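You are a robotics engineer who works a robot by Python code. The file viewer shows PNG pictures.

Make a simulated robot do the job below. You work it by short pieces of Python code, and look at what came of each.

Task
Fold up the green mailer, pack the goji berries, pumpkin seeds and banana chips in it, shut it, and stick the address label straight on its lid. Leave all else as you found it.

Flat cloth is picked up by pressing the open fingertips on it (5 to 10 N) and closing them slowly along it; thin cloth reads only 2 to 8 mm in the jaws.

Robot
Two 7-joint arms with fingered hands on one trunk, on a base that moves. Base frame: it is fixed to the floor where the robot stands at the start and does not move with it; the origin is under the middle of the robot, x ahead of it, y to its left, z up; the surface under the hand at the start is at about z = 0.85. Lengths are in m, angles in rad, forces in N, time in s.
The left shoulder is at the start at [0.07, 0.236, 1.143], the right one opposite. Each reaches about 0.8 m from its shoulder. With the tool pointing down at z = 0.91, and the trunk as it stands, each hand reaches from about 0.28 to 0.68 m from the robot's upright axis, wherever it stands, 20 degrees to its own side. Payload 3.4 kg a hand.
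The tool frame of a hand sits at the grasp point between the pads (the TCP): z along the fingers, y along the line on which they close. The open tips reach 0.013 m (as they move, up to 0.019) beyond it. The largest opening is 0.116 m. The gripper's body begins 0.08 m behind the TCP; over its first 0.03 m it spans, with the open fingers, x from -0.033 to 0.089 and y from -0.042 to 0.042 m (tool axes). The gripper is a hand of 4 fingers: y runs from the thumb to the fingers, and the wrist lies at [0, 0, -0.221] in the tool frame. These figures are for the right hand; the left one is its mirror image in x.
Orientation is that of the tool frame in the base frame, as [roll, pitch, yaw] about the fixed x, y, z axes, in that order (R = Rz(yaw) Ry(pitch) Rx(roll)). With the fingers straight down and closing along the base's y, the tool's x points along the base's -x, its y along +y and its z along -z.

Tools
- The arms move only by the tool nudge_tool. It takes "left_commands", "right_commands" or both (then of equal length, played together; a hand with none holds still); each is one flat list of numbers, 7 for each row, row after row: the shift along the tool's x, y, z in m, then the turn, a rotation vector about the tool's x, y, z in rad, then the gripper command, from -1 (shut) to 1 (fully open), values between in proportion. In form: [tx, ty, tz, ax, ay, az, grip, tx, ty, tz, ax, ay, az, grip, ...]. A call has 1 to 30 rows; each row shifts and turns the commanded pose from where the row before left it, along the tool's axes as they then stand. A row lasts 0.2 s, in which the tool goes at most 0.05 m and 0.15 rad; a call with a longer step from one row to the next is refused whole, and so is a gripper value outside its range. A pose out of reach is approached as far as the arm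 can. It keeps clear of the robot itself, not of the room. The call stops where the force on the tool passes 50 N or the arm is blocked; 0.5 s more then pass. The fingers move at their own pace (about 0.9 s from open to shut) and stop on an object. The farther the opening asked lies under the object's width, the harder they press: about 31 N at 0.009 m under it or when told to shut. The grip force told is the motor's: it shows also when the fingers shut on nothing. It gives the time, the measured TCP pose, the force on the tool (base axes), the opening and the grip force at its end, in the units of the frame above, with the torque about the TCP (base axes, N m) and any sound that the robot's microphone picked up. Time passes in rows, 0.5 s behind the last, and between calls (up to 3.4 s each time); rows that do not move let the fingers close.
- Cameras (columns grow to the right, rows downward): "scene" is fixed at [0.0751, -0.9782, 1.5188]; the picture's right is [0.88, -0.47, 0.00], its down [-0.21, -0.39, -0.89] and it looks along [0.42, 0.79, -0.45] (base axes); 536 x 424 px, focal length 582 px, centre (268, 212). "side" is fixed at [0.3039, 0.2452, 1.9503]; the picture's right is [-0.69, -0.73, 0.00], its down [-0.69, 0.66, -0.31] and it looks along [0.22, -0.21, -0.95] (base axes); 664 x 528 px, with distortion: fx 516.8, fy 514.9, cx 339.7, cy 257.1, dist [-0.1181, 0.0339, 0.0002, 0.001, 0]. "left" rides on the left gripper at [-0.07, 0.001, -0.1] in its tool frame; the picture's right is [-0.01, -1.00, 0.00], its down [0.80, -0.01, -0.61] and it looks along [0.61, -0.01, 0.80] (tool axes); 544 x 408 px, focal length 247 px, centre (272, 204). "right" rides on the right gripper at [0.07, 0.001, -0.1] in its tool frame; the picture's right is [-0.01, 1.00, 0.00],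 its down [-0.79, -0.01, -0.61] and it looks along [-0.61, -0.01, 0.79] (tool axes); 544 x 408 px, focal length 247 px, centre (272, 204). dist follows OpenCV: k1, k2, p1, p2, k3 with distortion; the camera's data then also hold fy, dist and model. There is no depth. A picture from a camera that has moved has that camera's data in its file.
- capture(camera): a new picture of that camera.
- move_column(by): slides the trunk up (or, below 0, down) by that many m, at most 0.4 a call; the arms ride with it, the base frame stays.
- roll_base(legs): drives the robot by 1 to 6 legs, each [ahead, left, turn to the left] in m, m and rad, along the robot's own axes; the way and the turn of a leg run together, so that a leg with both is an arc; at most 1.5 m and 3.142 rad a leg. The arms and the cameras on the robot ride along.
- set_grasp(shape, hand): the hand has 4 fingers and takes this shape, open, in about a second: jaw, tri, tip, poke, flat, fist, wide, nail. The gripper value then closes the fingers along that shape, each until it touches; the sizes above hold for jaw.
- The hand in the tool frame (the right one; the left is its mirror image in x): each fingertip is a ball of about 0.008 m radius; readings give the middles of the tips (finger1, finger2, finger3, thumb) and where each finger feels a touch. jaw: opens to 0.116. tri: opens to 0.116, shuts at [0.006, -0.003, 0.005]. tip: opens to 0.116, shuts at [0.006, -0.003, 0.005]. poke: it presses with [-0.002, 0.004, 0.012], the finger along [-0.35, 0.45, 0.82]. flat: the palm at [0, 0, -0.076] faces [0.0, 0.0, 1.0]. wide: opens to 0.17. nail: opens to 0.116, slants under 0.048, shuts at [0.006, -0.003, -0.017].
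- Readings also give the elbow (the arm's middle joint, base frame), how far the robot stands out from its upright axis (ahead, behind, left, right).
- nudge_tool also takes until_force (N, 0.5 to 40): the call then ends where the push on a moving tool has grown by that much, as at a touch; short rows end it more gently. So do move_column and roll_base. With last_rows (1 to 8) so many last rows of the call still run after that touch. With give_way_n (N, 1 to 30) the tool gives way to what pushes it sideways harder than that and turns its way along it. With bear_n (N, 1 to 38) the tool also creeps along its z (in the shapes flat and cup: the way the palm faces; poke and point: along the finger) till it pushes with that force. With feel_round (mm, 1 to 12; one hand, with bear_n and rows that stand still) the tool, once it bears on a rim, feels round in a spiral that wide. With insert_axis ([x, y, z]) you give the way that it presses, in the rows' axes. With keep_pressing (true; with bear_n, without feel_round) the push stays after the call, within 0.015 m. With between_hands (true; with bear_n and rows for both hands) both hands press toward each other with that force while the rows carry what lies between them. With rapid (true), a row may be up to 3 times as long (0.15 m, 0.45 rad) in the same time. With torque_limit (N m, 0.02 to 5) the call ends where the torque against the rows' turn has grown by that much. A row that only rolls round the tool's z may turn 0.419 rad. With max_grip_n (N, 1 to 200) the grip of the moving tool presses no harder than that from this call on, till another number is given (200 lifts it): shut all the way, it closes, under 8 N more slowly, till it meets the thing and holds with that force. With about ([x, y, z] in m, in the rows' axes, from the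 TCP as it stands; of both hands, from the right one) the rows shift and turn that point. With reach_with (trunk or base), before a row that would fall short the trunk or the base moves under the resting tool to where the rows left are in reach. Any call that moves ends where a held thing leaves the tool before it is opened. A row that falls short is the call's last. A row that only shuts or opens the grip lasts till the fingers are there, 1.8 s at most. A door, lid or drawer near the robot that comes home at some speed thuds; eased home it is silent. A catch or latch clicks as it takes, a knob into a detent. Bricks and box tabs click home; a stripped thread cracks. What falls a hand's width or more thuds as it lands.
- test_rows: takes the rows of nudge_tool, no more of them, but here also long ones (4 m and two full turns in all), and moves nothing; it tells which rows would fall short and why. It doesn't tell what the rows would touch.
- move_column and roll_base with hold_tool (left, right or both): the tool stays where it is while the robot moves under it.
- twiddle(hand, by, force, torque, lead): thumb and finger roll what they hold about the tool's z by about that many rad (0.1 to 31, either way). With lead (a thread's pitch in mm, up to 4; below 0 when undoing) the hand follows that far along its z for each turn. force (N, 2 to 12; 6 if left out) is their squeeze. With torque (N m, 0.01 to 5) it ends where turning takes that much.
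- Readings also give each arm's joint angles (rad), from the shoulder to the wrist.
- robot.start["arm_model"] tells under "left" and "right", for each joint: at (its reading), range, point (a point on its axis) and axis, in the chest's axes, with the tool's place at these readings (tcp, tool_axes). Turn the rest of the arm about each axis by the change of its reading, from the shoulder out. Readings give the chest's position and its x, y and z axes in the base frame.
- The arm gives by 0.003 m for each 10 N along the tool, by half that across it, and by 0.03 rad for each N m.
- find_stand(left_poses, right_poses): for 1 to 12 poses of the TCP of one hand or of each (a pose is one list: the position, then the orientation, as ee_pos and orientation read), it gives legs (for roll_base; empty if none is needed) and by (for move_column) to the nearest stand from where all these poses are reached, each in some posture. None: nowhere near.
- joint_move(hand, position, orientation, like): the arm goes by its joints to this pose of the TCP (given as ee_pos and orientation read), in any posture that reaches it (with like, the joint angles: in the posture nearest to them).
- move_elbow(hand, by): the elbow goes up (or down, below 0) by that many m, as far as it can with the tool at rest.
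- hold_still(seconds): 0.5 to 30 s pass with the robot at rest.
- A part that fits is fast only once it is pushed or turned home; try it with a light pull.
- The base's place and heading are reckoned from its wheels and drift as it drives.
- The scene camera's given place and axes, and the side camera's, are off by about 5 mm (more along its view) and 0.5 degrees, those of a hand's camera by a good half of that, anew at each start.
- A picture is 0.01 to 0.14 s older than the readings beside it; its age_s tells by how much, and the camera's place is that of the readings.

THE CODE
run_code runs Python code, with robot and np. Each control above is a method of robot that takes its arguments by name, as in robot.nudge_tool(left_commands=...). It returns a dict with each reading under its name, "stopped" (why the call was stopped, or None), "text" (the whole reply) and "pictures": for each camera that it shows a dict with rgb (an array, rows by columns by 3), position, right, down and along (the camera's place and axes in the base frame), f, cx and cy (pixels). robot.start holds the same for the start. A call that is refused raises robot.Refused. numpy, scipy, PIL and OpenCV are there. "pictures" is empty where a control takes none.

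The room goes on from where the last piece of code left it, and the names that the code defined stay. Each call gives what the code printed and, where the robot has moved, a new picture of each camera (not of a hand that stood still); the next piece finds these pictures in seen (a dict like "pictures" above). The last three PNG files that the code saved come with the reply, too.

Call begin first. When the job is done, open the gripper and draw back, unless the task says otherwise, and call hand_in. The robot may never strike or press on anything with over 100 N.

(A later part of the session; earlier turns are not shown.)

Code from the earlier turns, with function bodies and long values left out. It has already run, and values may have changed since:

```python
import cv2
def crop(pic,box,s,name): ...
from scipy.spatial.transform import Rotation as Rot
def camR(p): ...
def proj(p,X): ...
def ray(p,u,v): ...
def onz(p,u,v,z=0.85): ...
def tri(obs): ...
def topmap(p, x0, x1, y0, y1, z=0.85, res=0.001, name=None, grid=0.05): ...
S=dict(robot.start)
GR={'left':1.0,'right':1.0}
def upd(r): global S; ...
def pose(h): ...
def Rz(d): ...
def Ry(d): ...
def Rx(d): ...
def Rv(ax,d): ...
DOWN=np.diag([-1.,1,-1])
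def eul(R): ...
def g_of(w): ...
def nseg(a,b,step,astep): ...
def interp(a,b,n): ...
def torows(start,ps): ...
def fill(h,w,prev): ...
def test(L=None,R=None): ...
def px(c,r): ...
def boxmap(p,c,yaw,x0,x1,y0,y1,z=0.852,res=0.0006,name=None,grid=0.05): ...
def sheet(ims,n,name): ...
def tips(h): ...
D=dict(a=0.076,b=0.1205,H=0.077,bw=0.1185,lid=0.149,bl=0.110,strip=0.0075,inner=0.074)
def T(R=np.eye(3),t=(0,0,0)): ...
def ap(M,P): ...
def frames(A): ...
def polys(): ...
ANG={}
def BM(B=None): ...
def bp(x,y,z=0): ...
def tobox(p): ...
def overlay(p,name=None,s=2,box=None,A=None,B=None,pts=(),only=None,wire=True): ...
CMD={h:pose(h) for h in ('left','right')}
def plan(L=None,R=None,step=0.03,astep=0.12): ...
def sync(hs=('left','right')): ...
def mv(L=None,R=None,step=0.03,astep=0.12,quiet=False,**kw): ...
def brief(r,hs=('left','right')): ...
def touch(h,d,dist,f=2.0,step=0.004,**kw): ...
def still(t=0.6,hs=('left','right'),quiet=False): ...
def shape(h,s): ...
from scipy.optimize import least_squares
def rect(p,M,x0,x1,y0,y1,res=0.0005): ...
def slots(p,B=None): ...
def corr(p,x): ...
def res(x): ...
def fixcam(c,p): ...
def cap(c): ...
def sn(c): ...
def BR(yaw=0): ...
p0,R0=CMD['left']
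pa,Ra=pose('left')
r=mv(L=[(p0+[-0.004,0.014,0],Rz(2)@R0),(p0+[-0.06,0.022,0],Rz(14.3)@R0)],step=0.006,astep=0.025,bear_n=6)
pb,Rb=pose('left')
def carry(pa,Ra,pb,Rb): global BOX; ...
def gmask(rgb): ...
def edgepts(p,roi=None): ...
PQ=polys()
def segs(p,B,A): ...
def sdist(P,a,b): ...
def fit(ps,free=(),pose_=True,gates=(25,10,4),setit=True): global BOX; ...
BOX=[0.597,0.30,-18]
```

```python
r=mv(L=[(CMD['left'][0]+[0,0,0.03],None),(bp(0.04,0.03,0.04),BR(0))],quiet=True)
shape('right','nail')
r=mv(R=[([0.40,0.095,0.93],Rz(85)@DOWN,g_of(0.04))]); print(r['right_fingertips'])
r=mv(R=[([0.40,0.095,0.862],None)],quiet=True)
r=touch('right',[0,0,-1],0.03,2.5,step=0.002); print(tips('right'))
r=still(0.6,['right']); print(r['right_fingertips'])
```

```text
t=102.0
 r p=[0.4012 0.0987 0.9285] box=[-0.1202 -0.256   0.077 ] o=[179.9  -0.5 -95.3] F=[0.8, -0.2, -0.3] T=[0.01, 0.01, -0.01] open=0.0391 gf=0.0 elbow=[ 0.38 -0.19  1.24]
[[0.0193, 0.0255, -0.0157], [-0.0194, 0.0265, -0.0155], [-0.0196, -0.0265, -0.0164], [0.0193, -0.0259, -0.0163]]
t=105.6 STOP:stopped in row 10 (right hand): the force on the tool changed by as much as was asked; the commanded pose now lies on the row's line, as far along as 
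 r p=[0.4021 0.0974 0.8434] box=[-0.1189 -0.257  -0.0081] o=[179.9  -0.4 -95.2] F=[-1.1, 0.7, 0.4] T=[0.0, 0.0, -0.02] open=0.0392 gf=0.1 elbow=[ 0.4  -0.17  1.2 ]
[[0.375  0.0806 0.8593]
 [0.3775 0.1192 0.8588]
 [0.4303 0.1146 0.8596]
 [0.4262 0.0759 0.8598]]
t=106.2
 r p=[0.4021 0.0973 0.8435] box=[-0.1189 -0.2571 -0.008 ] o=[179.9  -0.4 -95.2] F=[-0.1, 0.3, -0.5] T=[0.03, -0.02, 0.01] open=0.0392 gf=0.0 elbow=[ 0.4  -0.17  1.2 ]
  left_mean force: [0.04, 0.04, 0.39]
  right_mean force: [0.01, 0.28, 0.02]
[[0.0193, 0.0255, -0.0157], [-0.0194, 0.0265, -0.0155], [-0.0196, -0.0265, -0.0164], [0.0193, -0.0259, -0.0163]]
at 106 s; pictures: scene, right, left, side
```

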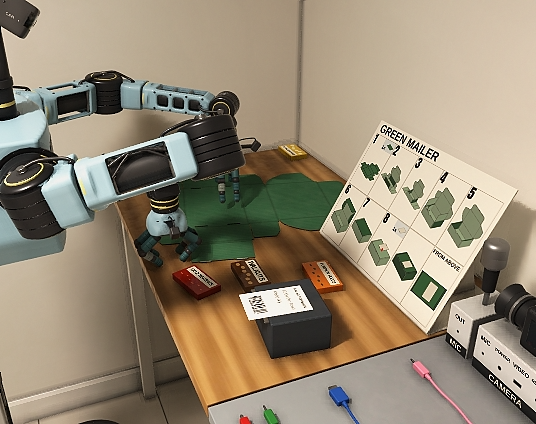

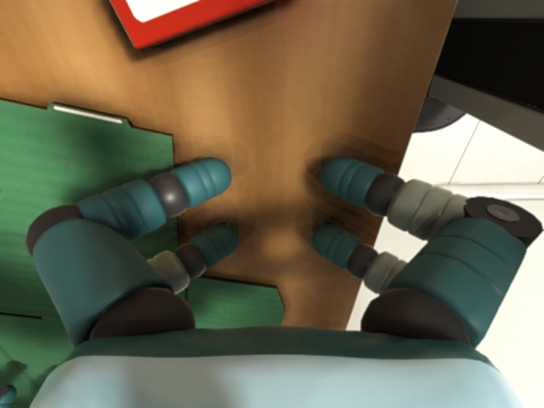

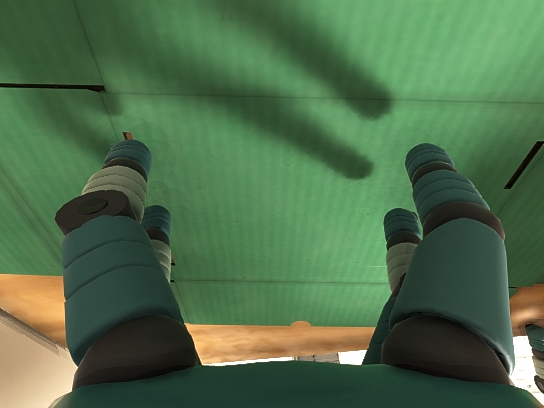

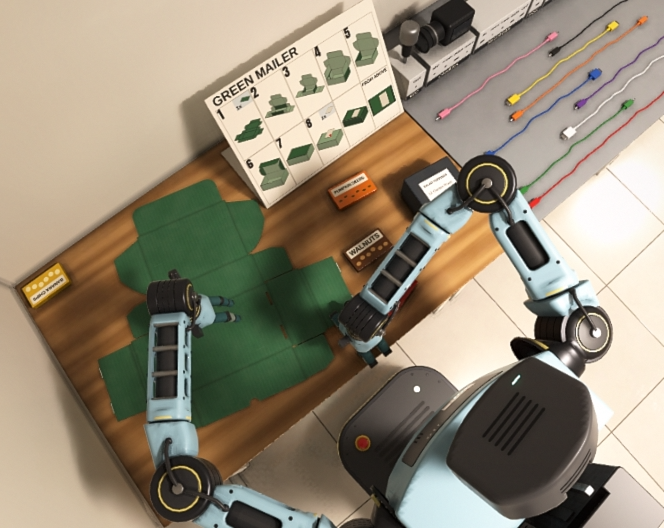

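```python
def bear(h,n,rows=5,**kw):
    r=upd(robot.nudge_tool(**{h+'_commands':[0,0,0,0,0,0,GR[h]]*rows},bear_n=n,**kw)); sync([h]); brief(r,[h]); return r
r=bear('right',3); print(r['right_fingertips']); print(tips('right'))
crop(cap('right'),(130,120,420,300),4.5,'a.png')
```

```text
t=107.4
 r p=[0.4022 0.0979 0.844 ] box=[-0.119  -0.2565 -0.0075] o=[179.9  -0.4 -95.2] F=[-0.3, 0.4, 3.8] T=[0.04, -0.01, 0.02] open=0.0387 gf=0.1 elbow=[ 0.4  -0.17  1.2 ]
  left_mean force: [-0.17, 0.12, -0.22]
  right_mean force: [-0.14, 0.27, 2.87]
  right_touch: [[0.0161, 0.0249, -0.0056], None, [-0.021, -0.0242, -0.0069], [0.0136, -0.0247, -0.0074]]
[[0.0193, 0.0255, -0.0157], [-0.0194, 0.0265, -0.0155], [-0.0196, -0.0265, -0.0164], [0.0193, -0.0259, -0.0163]]
[[0.3751 0.0811 0.8599]
 [0.3776 0.1197 0.8594]
 [0.4304 0.1151 0.8602]
 [0.4263 0.0764 0.8604]]
at 107 s; pictures: scene, side, a.png
```

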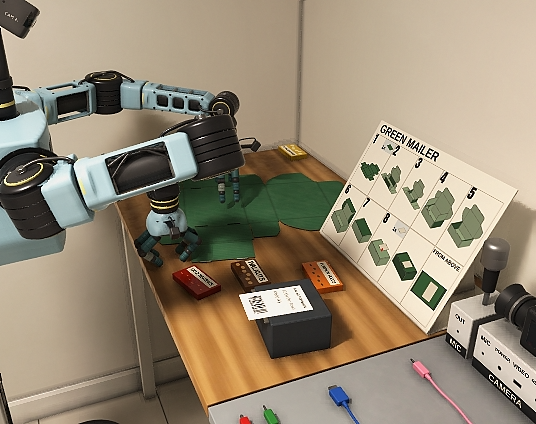

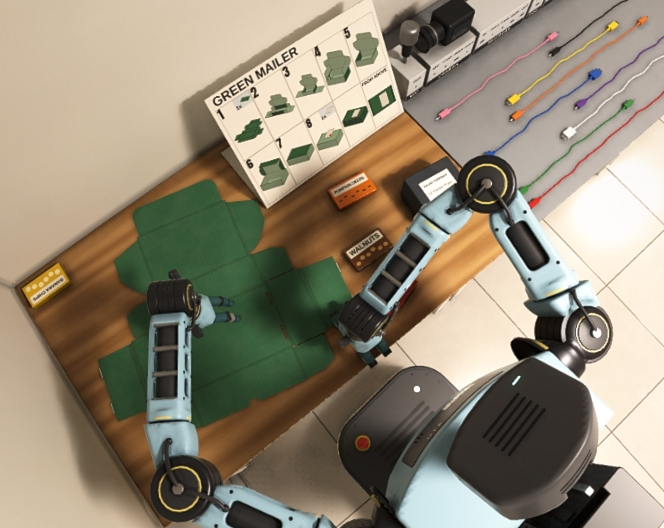

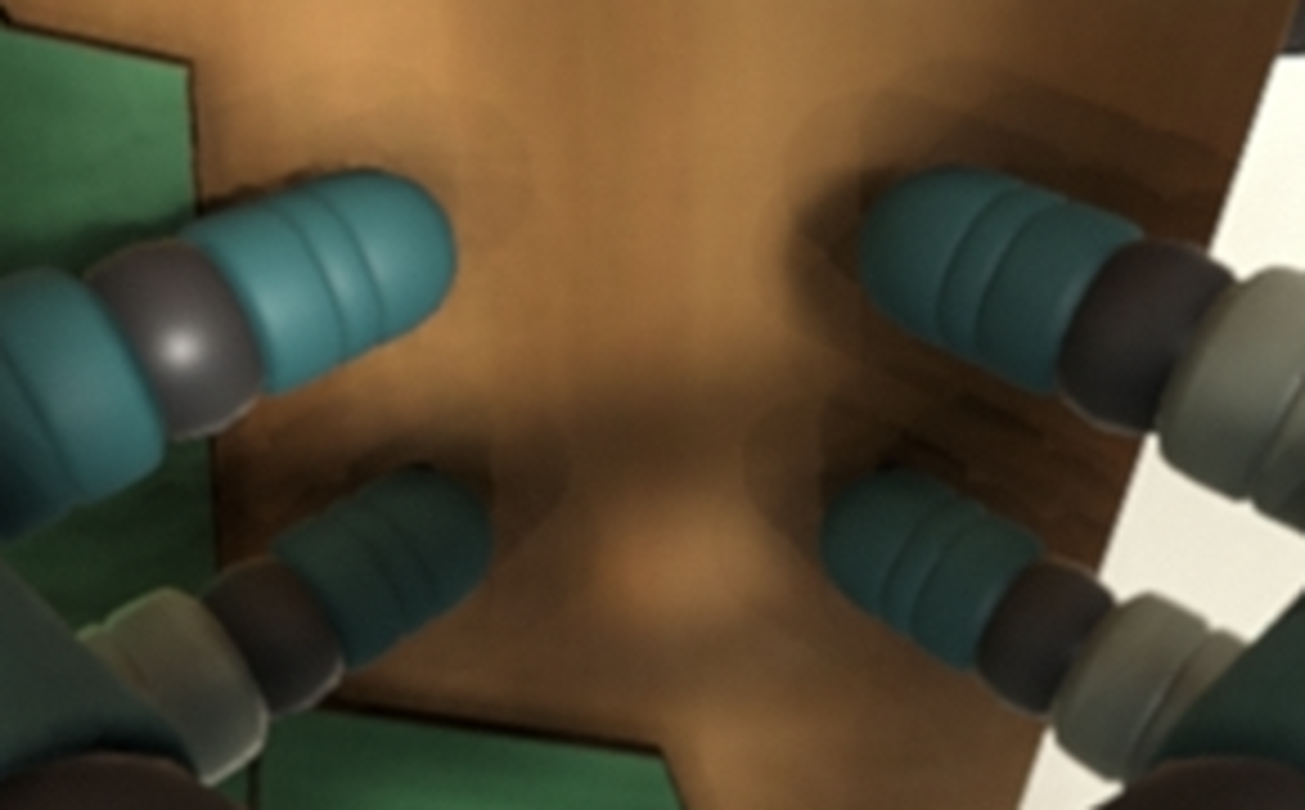

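```python
r=mv(R=[(CMD['right'][0]+[0,0,0.04],None)],quiet=True)
r=mv(L=[(bp(0.045,0.04,0.018),BR(0))],quiet=True)
r=bear('left',10,rows=6,keep_pressing=True)
QN=np.array([0,0.026,-0.0156])
def BO(R): return Rz(BOX[2])@R
def at(pt,R,q): return (np.array(pt)-R@q,R)
Rf=lambda th: BO(Ry(-th)@Rz(90)@DOWN)
r=mv(R=[at(bp(-0.170,-0.07,0.04),Rf(15),QN),at(bp(-0.170,-0.07,0.014),Rf(15),QN)])
r=touch('right',[0,0,-1],0.012,2.0,step=0.001); print(tobox(tips('right')))
r=still(0.5)
overlay(cap('right'),'a.png',4,box=(130,100,450,300))
```

```text
t=111.7
 l p=[0.6523 0.3277 0.8634] box=[0.047  0.0398 0.0119] o=[180.   -0.2 161.8] F=[-0.8, 1.9, 9.0] T=[-0.03, 0.03, -0.01] open=0.1149 gf=0.0 elbow=[0.38 0.48 1.13]
  left_mean force: [0.35, 0.91, 7.88]
  left_still pressing with: 10
  left_touch: [[-0.0187, 0.0667, 0.011], [0.0178, 0.0669, 0.0109], [0.0183, -0.066, 0.0107], [-0.0184, -0.0664, 0.0112]]
  right_mean force: [0.05, -0.03, -0.14]
t=114.6
 r p=[0.4382 0.2775 0.855 ] box=[-0.1408 -0.0746  0.0035] o=[-164.9    0.1 -108.2] F=[-0.8, 0.3, 0.0] T=[0.01, 0.0, 0.01] open=0.0396 gf=0.0 elbow=[0.38 0.   1.17]
  left_still pressing with: 10
  left_touch: [[-0.0186, 0.066, 0.0113], [0.019, 0.0658, 0.0117], [0.0187, -0.0658, 0.012], [-0.0192, -0.0662, 0.0106]]
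t=116.9 STOP:stopped in row 9 (right hand): the force on the tool changed by as much as was asked; the commanded pose now lies on the row's line, as far along as t
 r p=[0.4382 0.2795 0.8506] box=[-0.1414 -0.0727 -0.0009] o=[-165.     0.1 -108.2] F=[0.4, 0.6, 1.6] T=[0.0, 0.07, -0.01] open=0.0395 gf=0.2 elbow=[0.38 0.01 1.16]
  left_still pressing with: 10
  left_touch: [[-0.0194, 0.0661, 0.0106], [0.0188, 0.0658, 0.0109], [0.0188, -0.0657, 0.0106], [-0.019, -0.066, 0.0107]]
  right_touch: [[0.019, 0.0252, -0.007], [-0.0174, 0.0257, -0.0075], None, None]
[[-0.1701 -0.092   0.0077]
 [-0.171  -0.0533  0.0072]
 [-0.1186 -0.0536  0.0203]
 [-0.1206 -0.0921  0.0215]]
t=117.4
 l p=[0.6522 0.3276 0.8639] box=[0.0469 0.0397 0.0124] o=[-180.    -0.1  162.1] F=[2.0, -0.5, 10.9] T=[-0.09, 0.03, 0.02] open=0.1158 gf=0.0 elbow=[0.38 0.48 1.13]
 r p=[0.4381 0.2794 0.8508] box=[-0.1415 -0.0728 -0.0007] o=[-165.     0.1 -108.2] F=[0.6, 0.3, 2.2] T=[-0.01, 0.04, -0.06] open=0.0397 gf=0.1 elbow=[0.38 0.01 1.16]
  left_mean force: [0.83, 0.16, 10.89]
  left_still pressing with: 10
  left_touch: [[-0.019, 0.0661, 0.0098], [0.0188, 0.0655, 0.0111], [0.0192, -0.0659, 0.011], [-0.0182, -0.0666, 0.0113]]
  right_mean force: [0.61, 0.07, 1.63]
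  right_touch: [[0.0185, 0.0251, -0.0059], [-0.018, 0.0246, -0.0069], None, None]
at 117 s; pictures: scene, right, left, side, a.png
```

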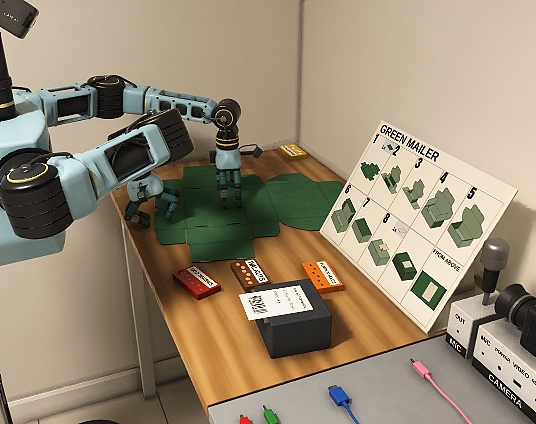

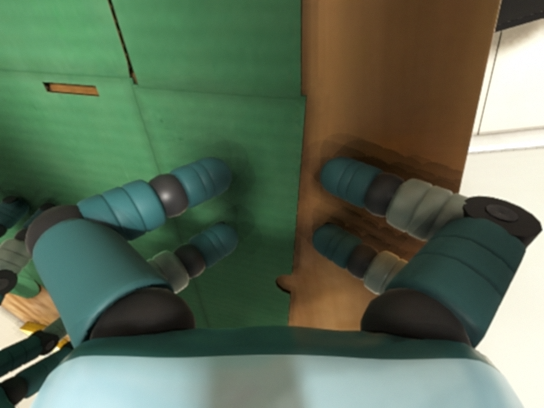

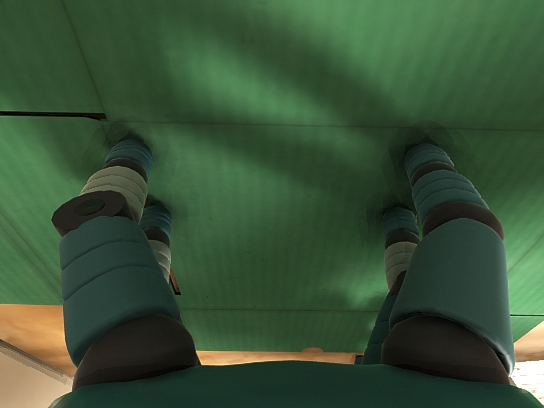

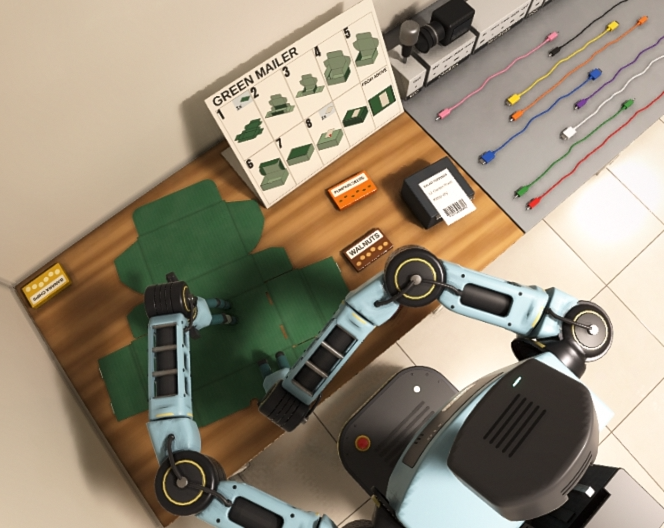

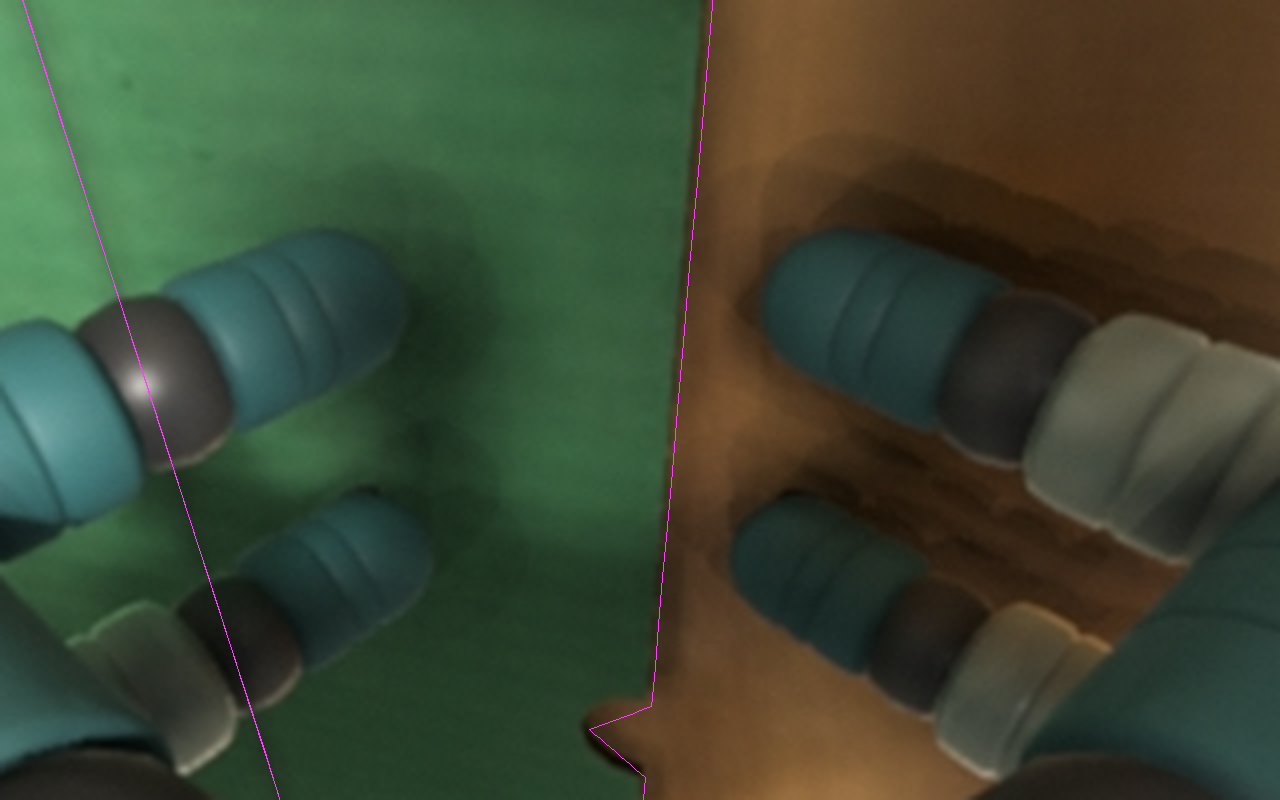

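```python
def bd(x,y,z): return Rz(BOX[2])@np.array([x,y,z],float)
def bF(r,h): 
    return Rz(-BOX[2])@np.array(r.get(h+'_mean force',r[h+'_wrist_force']))
r=touch('right',bd(1,0,-0.02),0.02,3.5,step=0.001); print(tobox(tips('right')))
r=still(0.5); print(bF(r,'right'))
overlay(cap('right'),'a.png',4,box=(130,100,450,300))
```

```text
t=121.1 STOP:stopped in row 16 (right hand): the force on the tool changed by as much as was asked; the commanded pose now lies on the row's line, as far along as 
 r p=[0.4515 0.2775 0.8512] box=[-0.1282 -0.0705 -0.0003] o=[-165.     0.1 -108.2] F=[0.3, 0.0, 0.9] T=[-0.01, 0.03, 0.0] open=0.0398 gf=0.0 elbow=[0.38 0.01 1.16]
  left_still pressing with: 10
  left_touch: [[-0.0198, 0.066, 0.0108], [0.0189, 0.0655, 0.0111], [0.0195, -0.066, 0.0109], [-0.0197, -0.0659, 0.011]]
  right_touch: [[0.0188, 0.0246, -0.0085], [-0.0178, 0.0243, -0.0073], None, None]
[[-0.1569 -0.0897  0.0083]
 [-0.1577 -0.051   0.0078]
 [-0.1054 -0.0513  0.0209]
 [-0.1074 -0.0898  0.0221]]
t=121.6
 l p=[0.6519 0.3278 0.8637] box=[0.0466 0.0398 0.0122] o=[-180.    -0.1  162.1] F=[1.3, 0.1, 9.6] T=[-0.12, 0.04, 0.0] open=0.1153 gf=0.0 elbow=[0.39 0.47 1.13]
 r p=[0.4517 0.2774 0.8513] box=[-0.1279 -0.0705 -0.0002] o=[-165.1    0.2 -108.3] F=[-2.3, 1.0, 4.0] T=[-0.02, 0.08, -0.05] open=0.0400 gf=0.0 elbow=[0.38 0.01 1.17]
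  left_mean force: [-0.57, 0.92, 10.44]
  left_still pressing with: 10
  left_touch: [[-0.0188, 0.0659, 0.0119], [0.0199, 0.0663, 0.0109], [0.019, -0.0658, 0.0113], [-0.019, -0.066, 0.0102]]
  right_mean force: [-0.66, 0.39, 2.16]
  right_touch: [[0.0189, 0.0247, -0.0068], [-0.0184, 0.0241, -0.0074], None, None]
[-0.7487  0.1647  2.16  ]
at 122 s; pictures: scene, right, side, a.png
```

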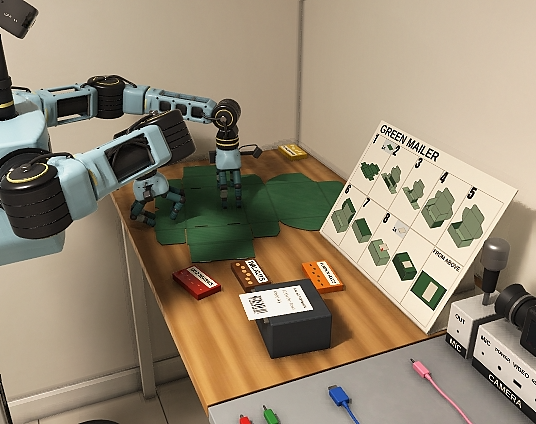

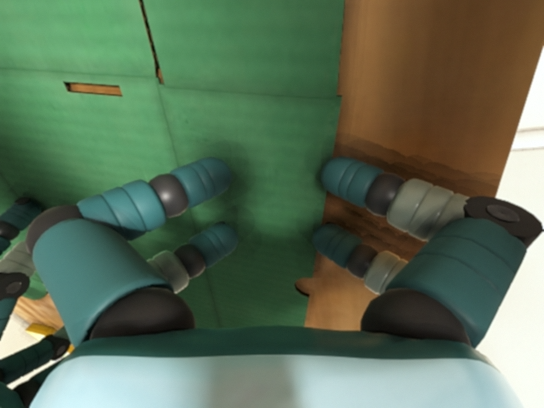

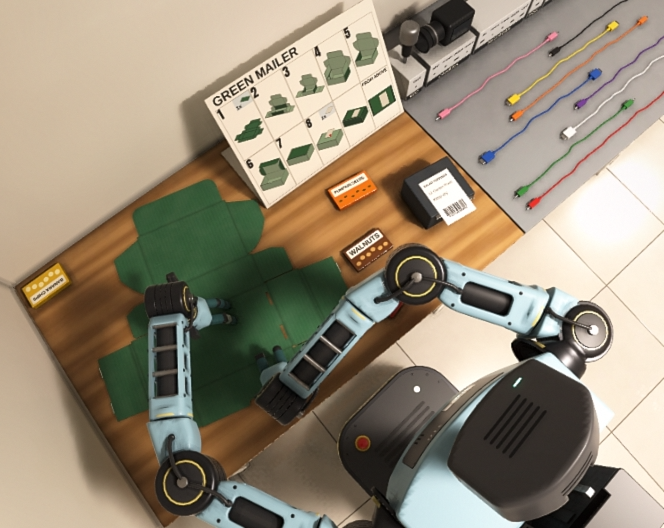

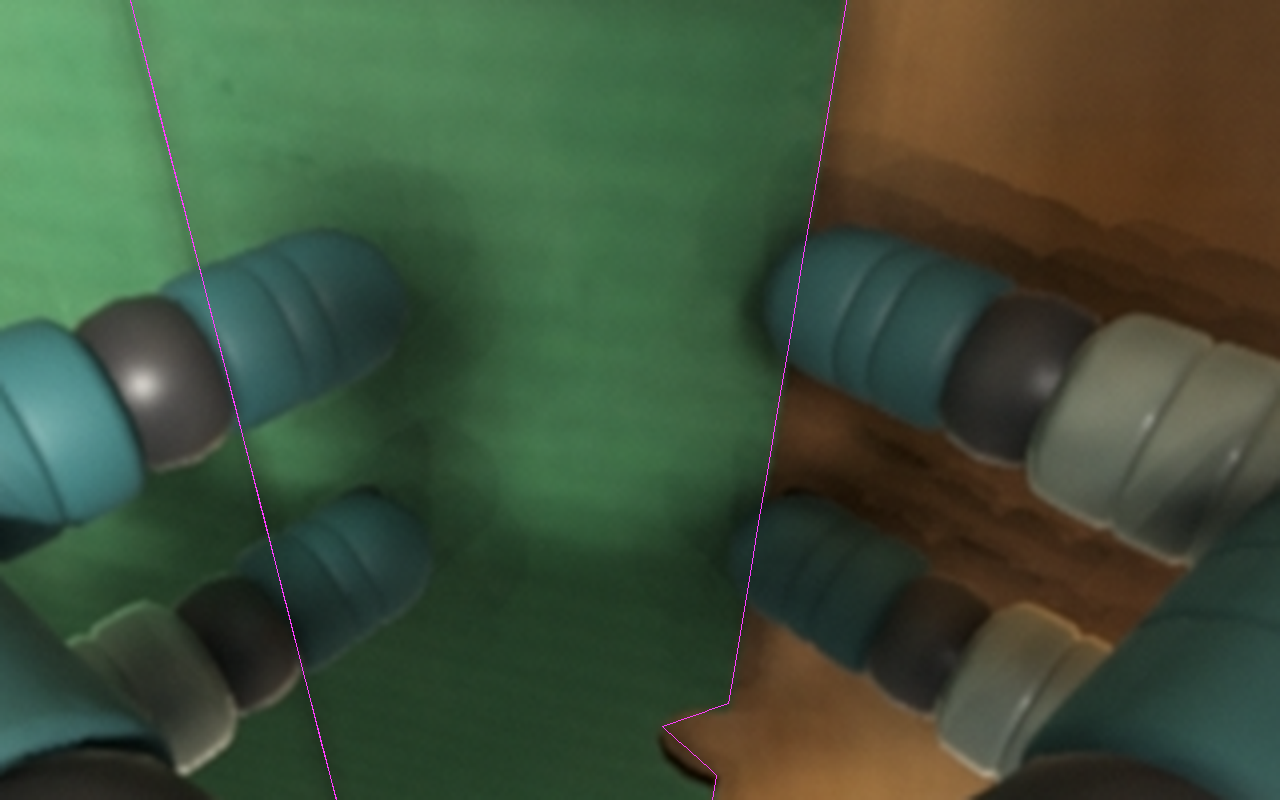

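```python
def rot_about(pR,c,ax,deg):
    Q=Rv(ax,deg); return (c+Q@(pR[0]-c),Q@pR[1])
r=mv(R=[(CMD['right'][0]+bd(0.0018,0,0),None)],quiet=True); r=still(0.5,['right']); print(bF(r,'right'))
s0=CMD['right']; hc=bp(-D['a'],0,0)
r=mv(R=[rot_about(s0,hc,bd(0,1,0),a) for a in np.arange(1,14.1,1)],quiet=True)
r=still(0.5,['right']); print(bF(r,'right')); print(tobox(tips('right')))
overlay(cap('right'),'a.png',2.5,A={'front':14})
```

```text
t=123.0
 r p=[0.4518 0.2751 0.8508] box=[-0.1271 -0.0727 -0.0007] o=[-165.2    0.2 -108.3] F=[-4.4, 1.7, 3.0] T=[0.0, 0.1, -0.08] open=0.0393 gf=0.1 elbow=[0.39 0.   1.16]
  left_mean force: [0.7, -0.35, 10.08]
  left_still pressing with: 10
  left_touch: [[-0.0191, 0.0655, 0.0106], [0.0191, 0.0661, 0.011], [0.0194, -0.0655, 0.0114], [-0.019, -0.0666, 0.0108]]
  right_mean force: [-3.49, 1.9, 3.76]
  right_touch: [[0.0195, 0.0241, -0.0089], [-0.0183, 0.024, -0.0089], None, None]
[-3.9085  0.7169  3.76  ]
t=126.9
 r p=[0.4544 0.2767 0.8595] box=[-0.1252 -0.0703  0.008 ] o=[-179.2    0.2 -108.2] F=[0.5, -0.3, 0.4] T=[-0.03, -0.02, -0.01] open=0.0404 gf=0.0 elbow=[ 0.4  -0.02  1.15]
  left_mean force: [-0.45, 0.96, 11.01]
  left_still pressing with: 10
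  left_touch: [[-0.019, 0.0663, 0.011], [0.0188, 0.066, 0.011], [0.0188, -0.0653, 0.0105], [-0.0188, -0.0658, 0.0103]]
  right_mean force: [0.32, 0.12, 0.08]
[0.2666 0.2138 0.08  ]
[[-0.1511 -0.0891  0.0242]
 [-0.1527 -0.0518  0.0229]
 [-0.0979 -0.0512  0.0231]
 [-0.0995 -0.0897  0.0246]]
at 127 s; pictures: scene, right, side, a.png
```

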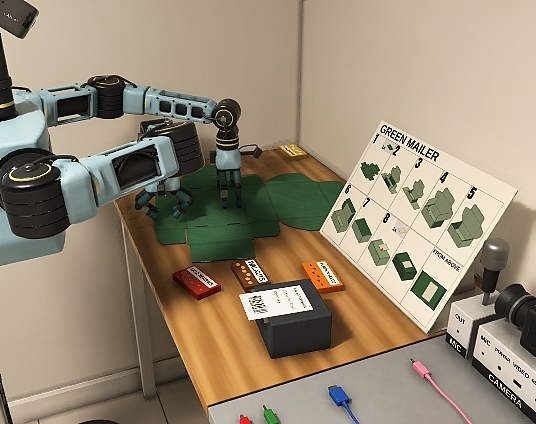

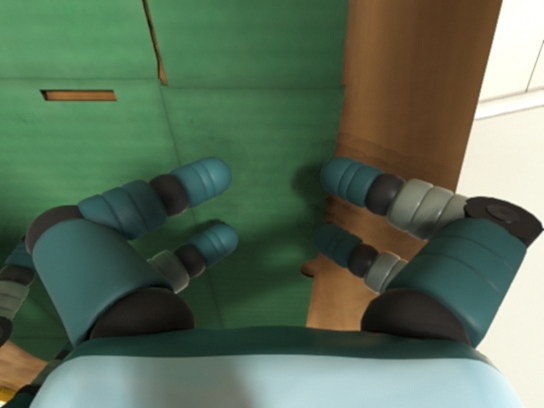

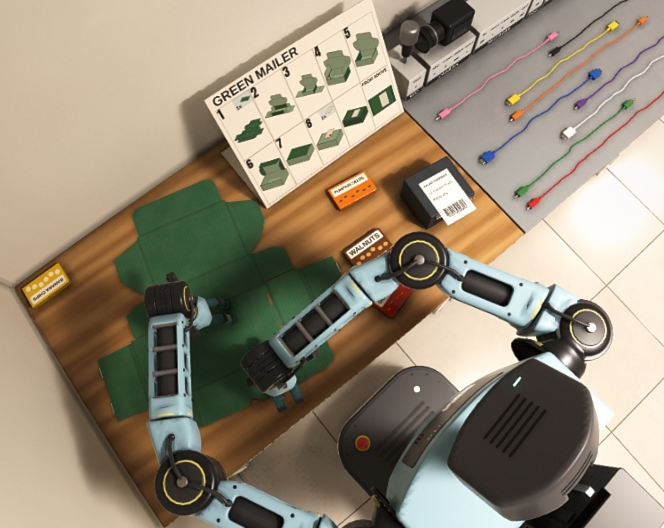

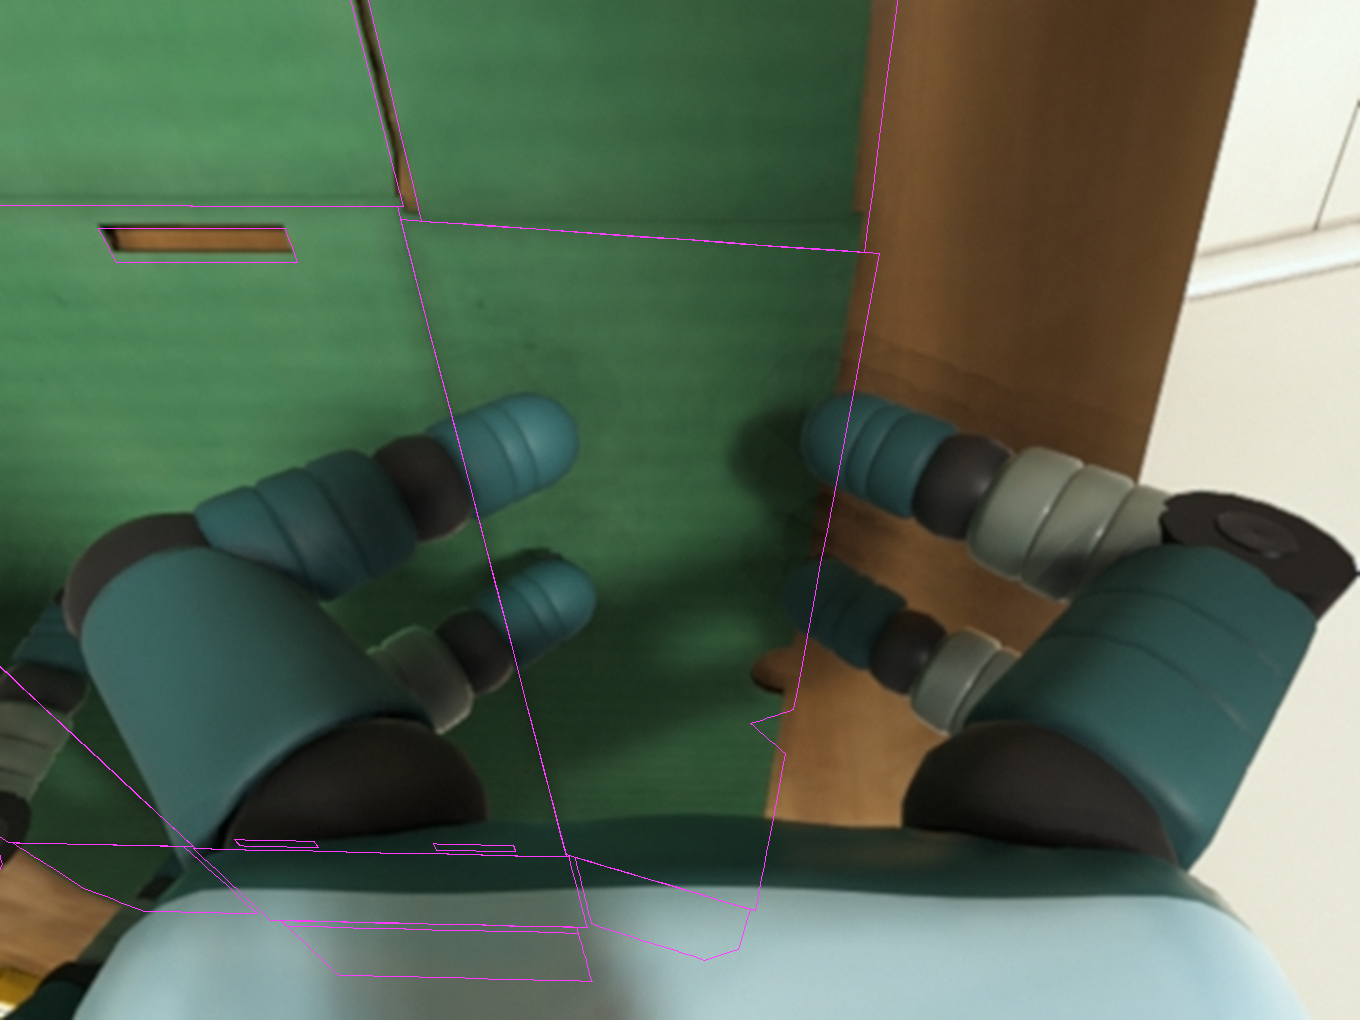

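```python
r=mv(R=[(CMD['right'][0]+[0,0,0.05],None),([0.5,0.08,0.95],BO(Rz(90)@DOWN))],quiet=True)
sync(['left'])
r=mv(L=[(CMD['left'][0]+[0,0,0.05],None)],quiet=True)
shape('right','jaw')
r=mv(L=[(bp(0.06,0.12,0.07),BR(-90),-1)],R=[(bp(0.10,-0.241,0.05),BR(90),-1)]); print(r['stands out'],r['left_joint angles'])
r=upd(robot.move_elbow(hand='left',by=0.1)); brief(r,['left']); print(r['stands out'],r['left_joint angles'])
r=mv(L=[(bp(0.10,0.241,0.05),BO(Ry(-20)@Rx(10)@Rz(-90)@DOWN))]); print(r['stands out'],r['left_joint angles'])
fit([cap('side')])
```

```text
!! left off by 0.0071 m 6.2 deg [-0.0018 -0.0064 -0.0024]
t=136.0
 l p=[0.6879 0.3934 0.9191] box=[0.0603 0.1134 0.0676] o=[-179.5   -0.2   78. ] F=[0.4, -0.4, 0.7] T=[-0.04, 0.01, -0.01] open=0.0000 gf=0.0 elbow=[0.39 0.47 1.14]
 r p=[0.6154 0.0433 0.8978] box=[ 0.1006 -0.2419  0.0463] o=[ 179.9    0.2 -108.3] F=[-0.4, -0.5, 0.7] T=[0.0, -0.03, 0.02] open=0.0000 gf=0.2 elbow=[ 0.4  -0.18  1.16]
  left hand out of reach, approached as far as the arm can: row 14 (row 14: joint 7 at its end (1 is at the shoulder); short by 0.006 m and 0.105 rad)
[0.673, 0.263, 0.41, 0.371] [1.588, 0.529, -1.614, 0.88, -1.541, 1.559, -3.002]
t=136.9
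 l p=[0.6879 0.3933 0.9192] box=[0.0603 0.1133 0.0677] o=[-179.7   -0.3   77.9] F=[-0.4, 0.3, -0.3] T=[-0.04, -0.07, 0.01] open=0.0000 gf=31.0 elbow=[0.39 0.48 1.15]
  left hand out of reach, approached as far as the arm can: row 1
[0.671, 0.263, 0.412, 0.37] [1.602, 0.531, -1.646, 0.883, -1.517, 1.546, -3.0]
!! left off by 0.1290 m 21.8 deg [-0.077  -0.1022  0.016 ]
t=137.8
 l p=[0.6884 0.4001 0.9175] box=[0.0587 0.1199 0.066 ] o=[179.2  -0.5  78. ] F=[0.0, 0.0, -0.8] T=[-0.01, 0.02, -0.01] open=0.0000 gf=31.3 elbow=[0.39 0.47 1.14]
  left hand out of reach, approached as far as the arm can: row 1 (row 1: joint 7 at its end (1 is at the shoulder); short by 0.023 m and 0.07 rad)
[0.672, 0.263, 0.416, 0.371] [1.599, 0.55, -1.623, 0.908, -1.539, 1.541, -2.997]
fit [  0.5954   0.3047 -18.1119] {} n [508] of [508] med 0.14
at 138 s; pictures: scene, right, left, side
```

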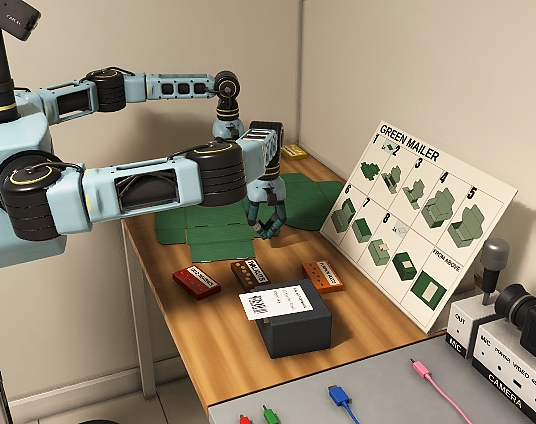

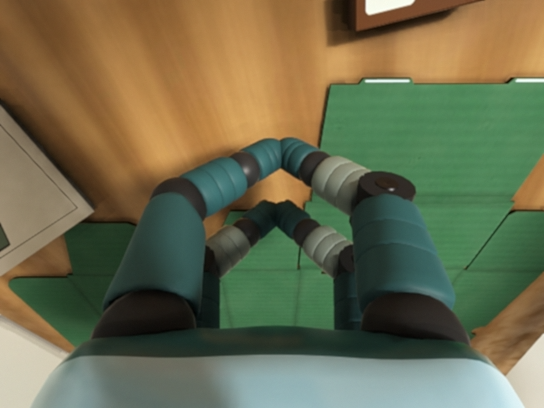

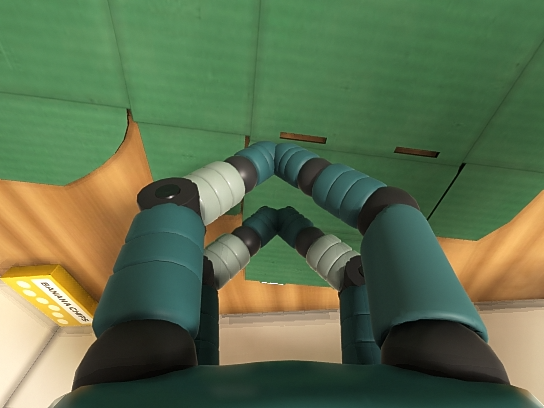

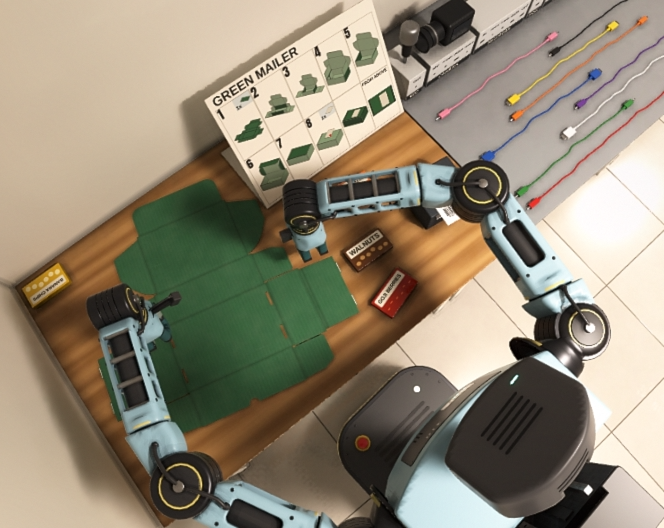

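```python
sync(['left'])
RL=BO(Ry(-18)@DOWN); RR=BO(Rz(90)@DOWN)
QL=np.array([0.019,0,0.005]); QR=np.array([0,0.008,0.005])
r=mv(L=[(bp(0.06,0.12,0.07),BR(0),g_of(0.02))],quiet=True)
test(L=[at(bp(0.095,0.24,0.03),RL,QL)])
r=mv(L=[at(bp(0.095,0.24,0.03),RL,QL)],R=[at(bp(0.095,-0.241,0.03),RR,QR)+(g_of(0.004),)]); print(r['stands out'],r['left_joint angles'])
r=upd(robot.move_elbow(hand='left',by=0.1)); brief(r,['left']); print(r['stands out'],r['left_joint angles'])
```

```text
left hand would fall short: row 1 (row 1: the arm is stretched; short by 0.038 m and 0.087 rad; no clear posture reaches the last pose from here; it does with the base 0.1 m ahead and 0.0 to the left; it does with the tool turned by [0.209, -0.471, 0.105] rad about the base axes; with reach_with the robot looks for a place from which the rows are in reach)
left fingertips at the last pose, as now bent (base frame): [[0.8, 0.508, 0.895], [0.766, 0.52, 0.883], [0.754, 0.486, 0.883], [0.789, 0.474, 0.895]]
!! left off by 0.0354 m 5.0 deg [-0.0219 -0.0267  0.0078]
t=142.2
 l p=[0.7541 0.4714 0.8999] box=[0.099  0.2078 0.0484] o=[179.9  13.  161.7] F=[-0.5, 0.4, 0.1] T=[-0.02, -0.02, 0.04] open=0.0185 gf=0.0 elbow=[0.41 0.42 1.13]
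 r p=[0.6192 0.0434 0.8839] box=[ 0.1038 -0.2409  0.0324] o=[ 180.     0.2 -108.3] F=[0.6, 0.6, -0.1] T=[-0.03, 0.0, -0.01] open=0.0056 gf=0.1 elbow=[ 0.41 -0.18  1.16]
  left hand out of reach, approached as far as the arm can: row 4 (row 4: the arm is stretched; short by 0.01 m and 0.017 rad)
[0.753, 0.263, 0.414, 0.369] [1.518, 0.321, -1.496, 0.19, -1.538, 1.325, -2.039]
t=142.7
 l p=[0.7545 0.4716 0.899 ] box=[0.0993 0.2081 0.0475] o=[179.9  12.9 161.6] F=[0.2, -0.1, 0.0] T=[0.03, 0.02, -0.01] open=0.0185 gf=0.0 elbow=[0.41 0.42 1.13]
  left hand out of reach, approached as far as the arm can: row 1
[0.753, 0.263, 0.414, 0.369] [1.518, 0.319, -1.496, 0.187, -1.538, 1.325, -2.04]
at 143 s; pictures: scene, right, left, side
```

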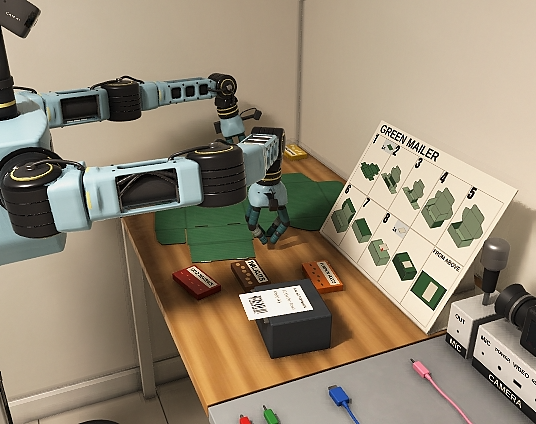

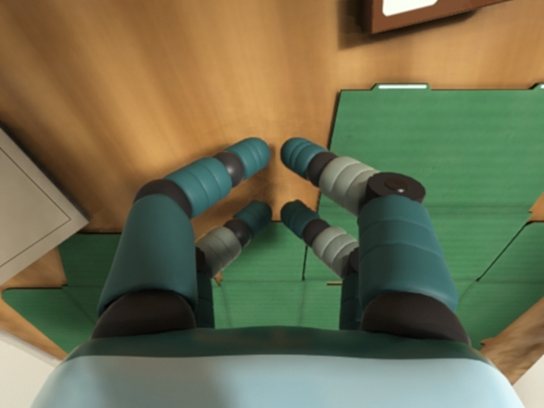

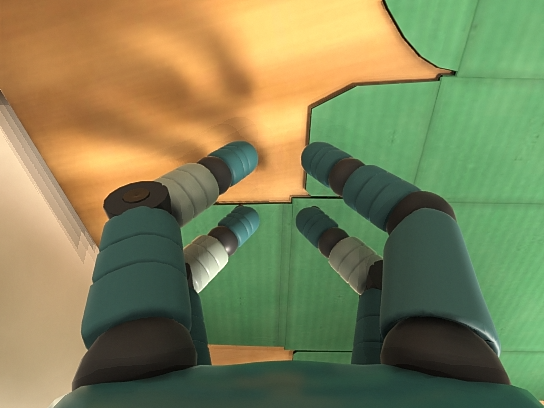

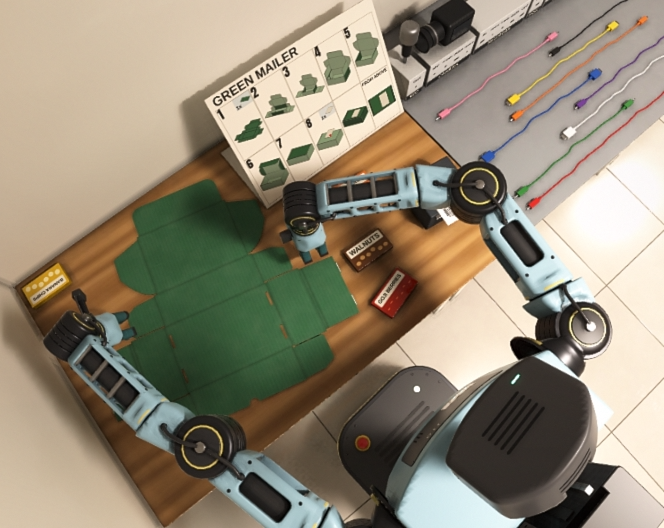

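```python
def shoulder(h):
    c=np.array(S['chest position']); A=np.array(S['chest axes']); return c+np.array([0.0667,0.236 if h=='left' else -0.236,0])@A
def wdist(h,w): return np.linalg.norm(w[0]-0.222*w[1][:,2]-shoulder(h))
sync(['left'])
RL=Rz(5)@Ry(-36)@DOWN
w=at(bp(0.097,0.235,0.03),RL,QL); print(wdist('left',w), wdist('left',pose('left')))
r=mv(L=[(CMD['left'][0],RL,g_of(0.004)),w],quiet=True)
r=mv(L=[at(bp(0.097,0.235,0.014),RL,QL)],R=[at(bp(0.095,-0.241,0.014),RR,QR)],quiet=True)
r=touch('left',[0,0,-1],0.015,1.5,step=0.001); print(tobox(tips('left')))
r=touch('right',[0,0,-1],0.015,1.5,step=0.001); print(tobox(tips('right')))
r=still(0.5)
```

```text
0.5253056343970307 0.5838508729867768
t=147.9 STOP:stopped in row 9 (left hand): the force on the tool changed by as much as was asked; the commanded pose now lies on the row's line, as far along as th
 l p=[0.7707 0.4987 0.8758] box=[0.1063 0.2389 0.0243] o=[ 179.8   36.2 -175.3] F=[-0.4, 0.1, 0.1] T=[-0.02, -0.01, 0.01] open=0.0027 gf=0.0 elbow=[0.34 0.54 1.11]
  left_touch: [None, None, [0.0228, -0.0114, 0.0144], None]
[[0.1195 0.2555 0.0322]
 [0.0913 0.2439 0.0092]
 [0.0987 0.2246 0.0089]
 [0.1266 0.2375 0.0314]]
t=149.6 STOP:stopped in row 6 (right hand): the force on the tool changed by as much as was asked; the commanded pose now lies on the row's line, as far along as t
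 r p=[0.6198 0.0433 0.8637] box=[ 0.1044 -0.2408  0.0122] o=[ 180.     0.1 -108.2] F=[0.2, 0.9, -0.6] T=[0.05, -0.01, -0.02] open=0.0056 gf=0.1 elbow=[ 0.41 -0.17  1.15]
  left_touch: [None, [0.0233, 0.0109, 0.0135], None, None]
[[ 0.0935 -0.2594  0.0085]
 [ 0.0948 -0.2213  0.0083]
 [ 0.113  -0.2211  0.0082]
 [ 0.1148 -0.2595  0.0086]]
t=150.1
 l p=[0.7707 0.499  0.8758] box=[0.1062 0.2392 0.0243] o=[ 179.8   36.2 -175.3] F=[-0.6, -0.3, 0.4] T=[-0.01, -0.02, -0.03] open=0.0025 gf=0.1 elbow=[0.34 0.54 1.11]
 r p=[0.619  0.0431 0.8636] box=[ 0.1037 -0.2413  0.0121] o=[ 180.     0.1 -108.2] F=[-1.0, 0.2, 1.3] T=[-0.02, 0.01, -0.01] open=0.0057 gf=0.1 elbow=[ 0.41 -0.17  1.15]
  left_mean force: [-0.21, 0.24, 0.11]
  left_touch: [None, None, [0.0231, -0.0115, 0.0136], None]
  right_mean force: [-0.11, 0.07, 0.28]
  right_touch: [None, None, None, [0.0208, -0.0115, 0.0136]]
at 150 s; pictures: scene, right, left, side
```

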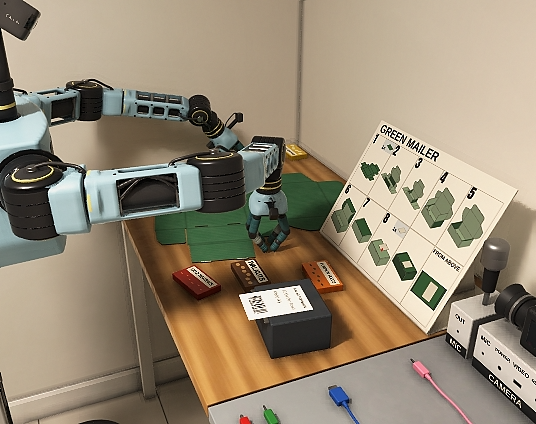

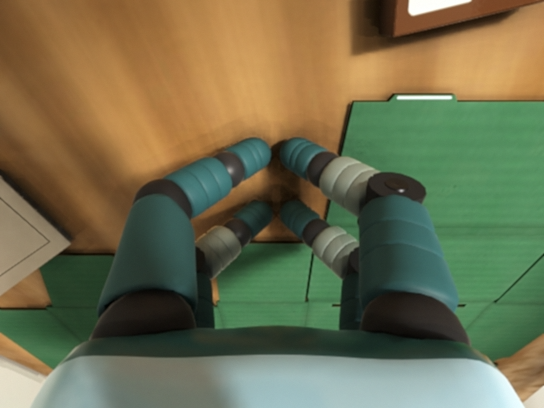

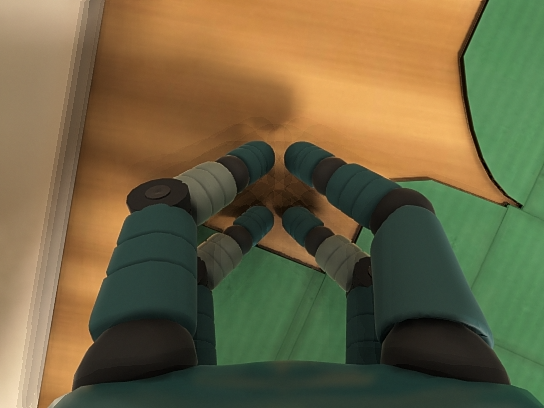

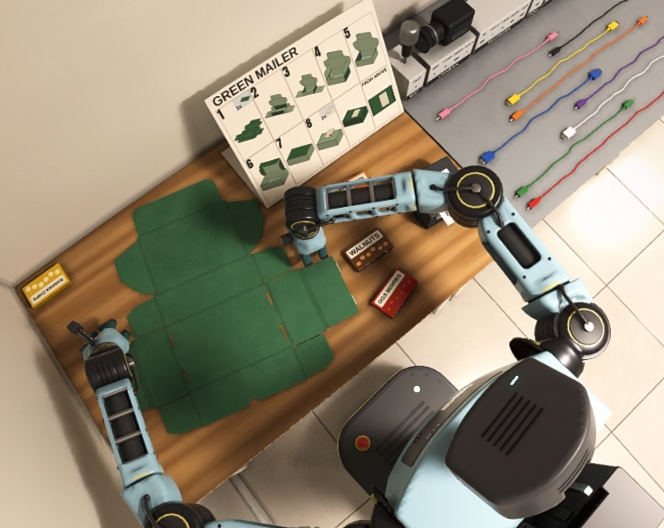

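```python
qL=CMD['left'][0]+CMD['left'][1]@QL; qR=CMD['right'][0]+CMD['right'][1]@QR
dl=np.array([-0.98,0.2,0]); dr=np.array([-0.97,0.25,0])
def stage(f): return at(qL+dl*0.142*f,Rz(5)@Ry(-36+34*f)@DOWN,QL), at(qR+dr*0.10*f,Rz(5*f)@RR,QR)
for fs in (np.arange(0.05,0.51,0.05),np.arange(0.55,1.01,0.05)):
    W=[stage(f) for f in fs]
    r=mv(L=[w[0] for w in W],R=[w[1] for w in W],step=0.005); print(r['stands out'])
    f=fs[-1]; BOX=[0.5954-0.102*(f*1.15-0.15),0.3047+0.025*f,-18.1+4.8*f]
    p=cap('side'); fit([p],gates=(40,15,4))
    if r['stands out'][2]>0.51: break
overlay(p,'a.png',3,box=(0,150,430,528))
```

```text
t=154.7
 l p=[0.7054 0.5131 0.8708] box=[0.0397 0.2323 0.0193] o=[-179.9   19.2 -175.2] F=[1.3, 0.2, 0.0] T=[-0.02, -0.03, 0.0] open=0.0025 gf=0.0 elbow=[0.33 0.55 1.12]
 r p=[0.5718 0.0562 0.8647] box=[ 0.0548 -0.2435  0.0132] o=[ 179.9    0.  -105.8] F=[-0.1, 0.3, 3.2] T=[0.08, -0.03, -0.04] open=0.0048 gf=0.1 elbow=[ 0.4  -0.19  1.15]
  left_touch: [None, [0.0232, 0.0139, 0.0113], [0.0234, -0.011, 0.0142], None]
  right_touch: [None, [-0.0188, 0.0143, 0.0117], None, None]
[0.689, 0.263, 0.493, 0.383]
fit [  0.5508   0.3107 -15.0552] {} n [541] of [541] med 0.18
t=159.3
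 l p=[0.636  0.5275 0.8658] box=[0.026  0.2314 0.0143] o=[ 180.     2.1 -175.2] F=[0.0, -0.9, -0.5] T=[-0.03, 0.0, 0.03] open=0.0032 gf=0.1 elbow=[0.32 0.56 1.12]
 r p=[0.5225 0.0708 0.865 ] box=[ 0.035  -0.2391  0.0135] o=[ 179.9   -0.1 -103.6] F=[1.1, 0.3, 1.4] T=[0.02, -0.02, -0.02] open=0.0052 gf=0.0 elbow=[ 0.4  -0.21  1.15]
  right_touch: [None, [-0.0187, 0.0145, 0.011], None, None]
[0.66, 0.263, 0.501, 0.389]
fit [  0.4892   0.3227 -12.0858] {} n [914] of [914] med 0.19
at 159 s; pictures: scene, right, left, side, a.png
```

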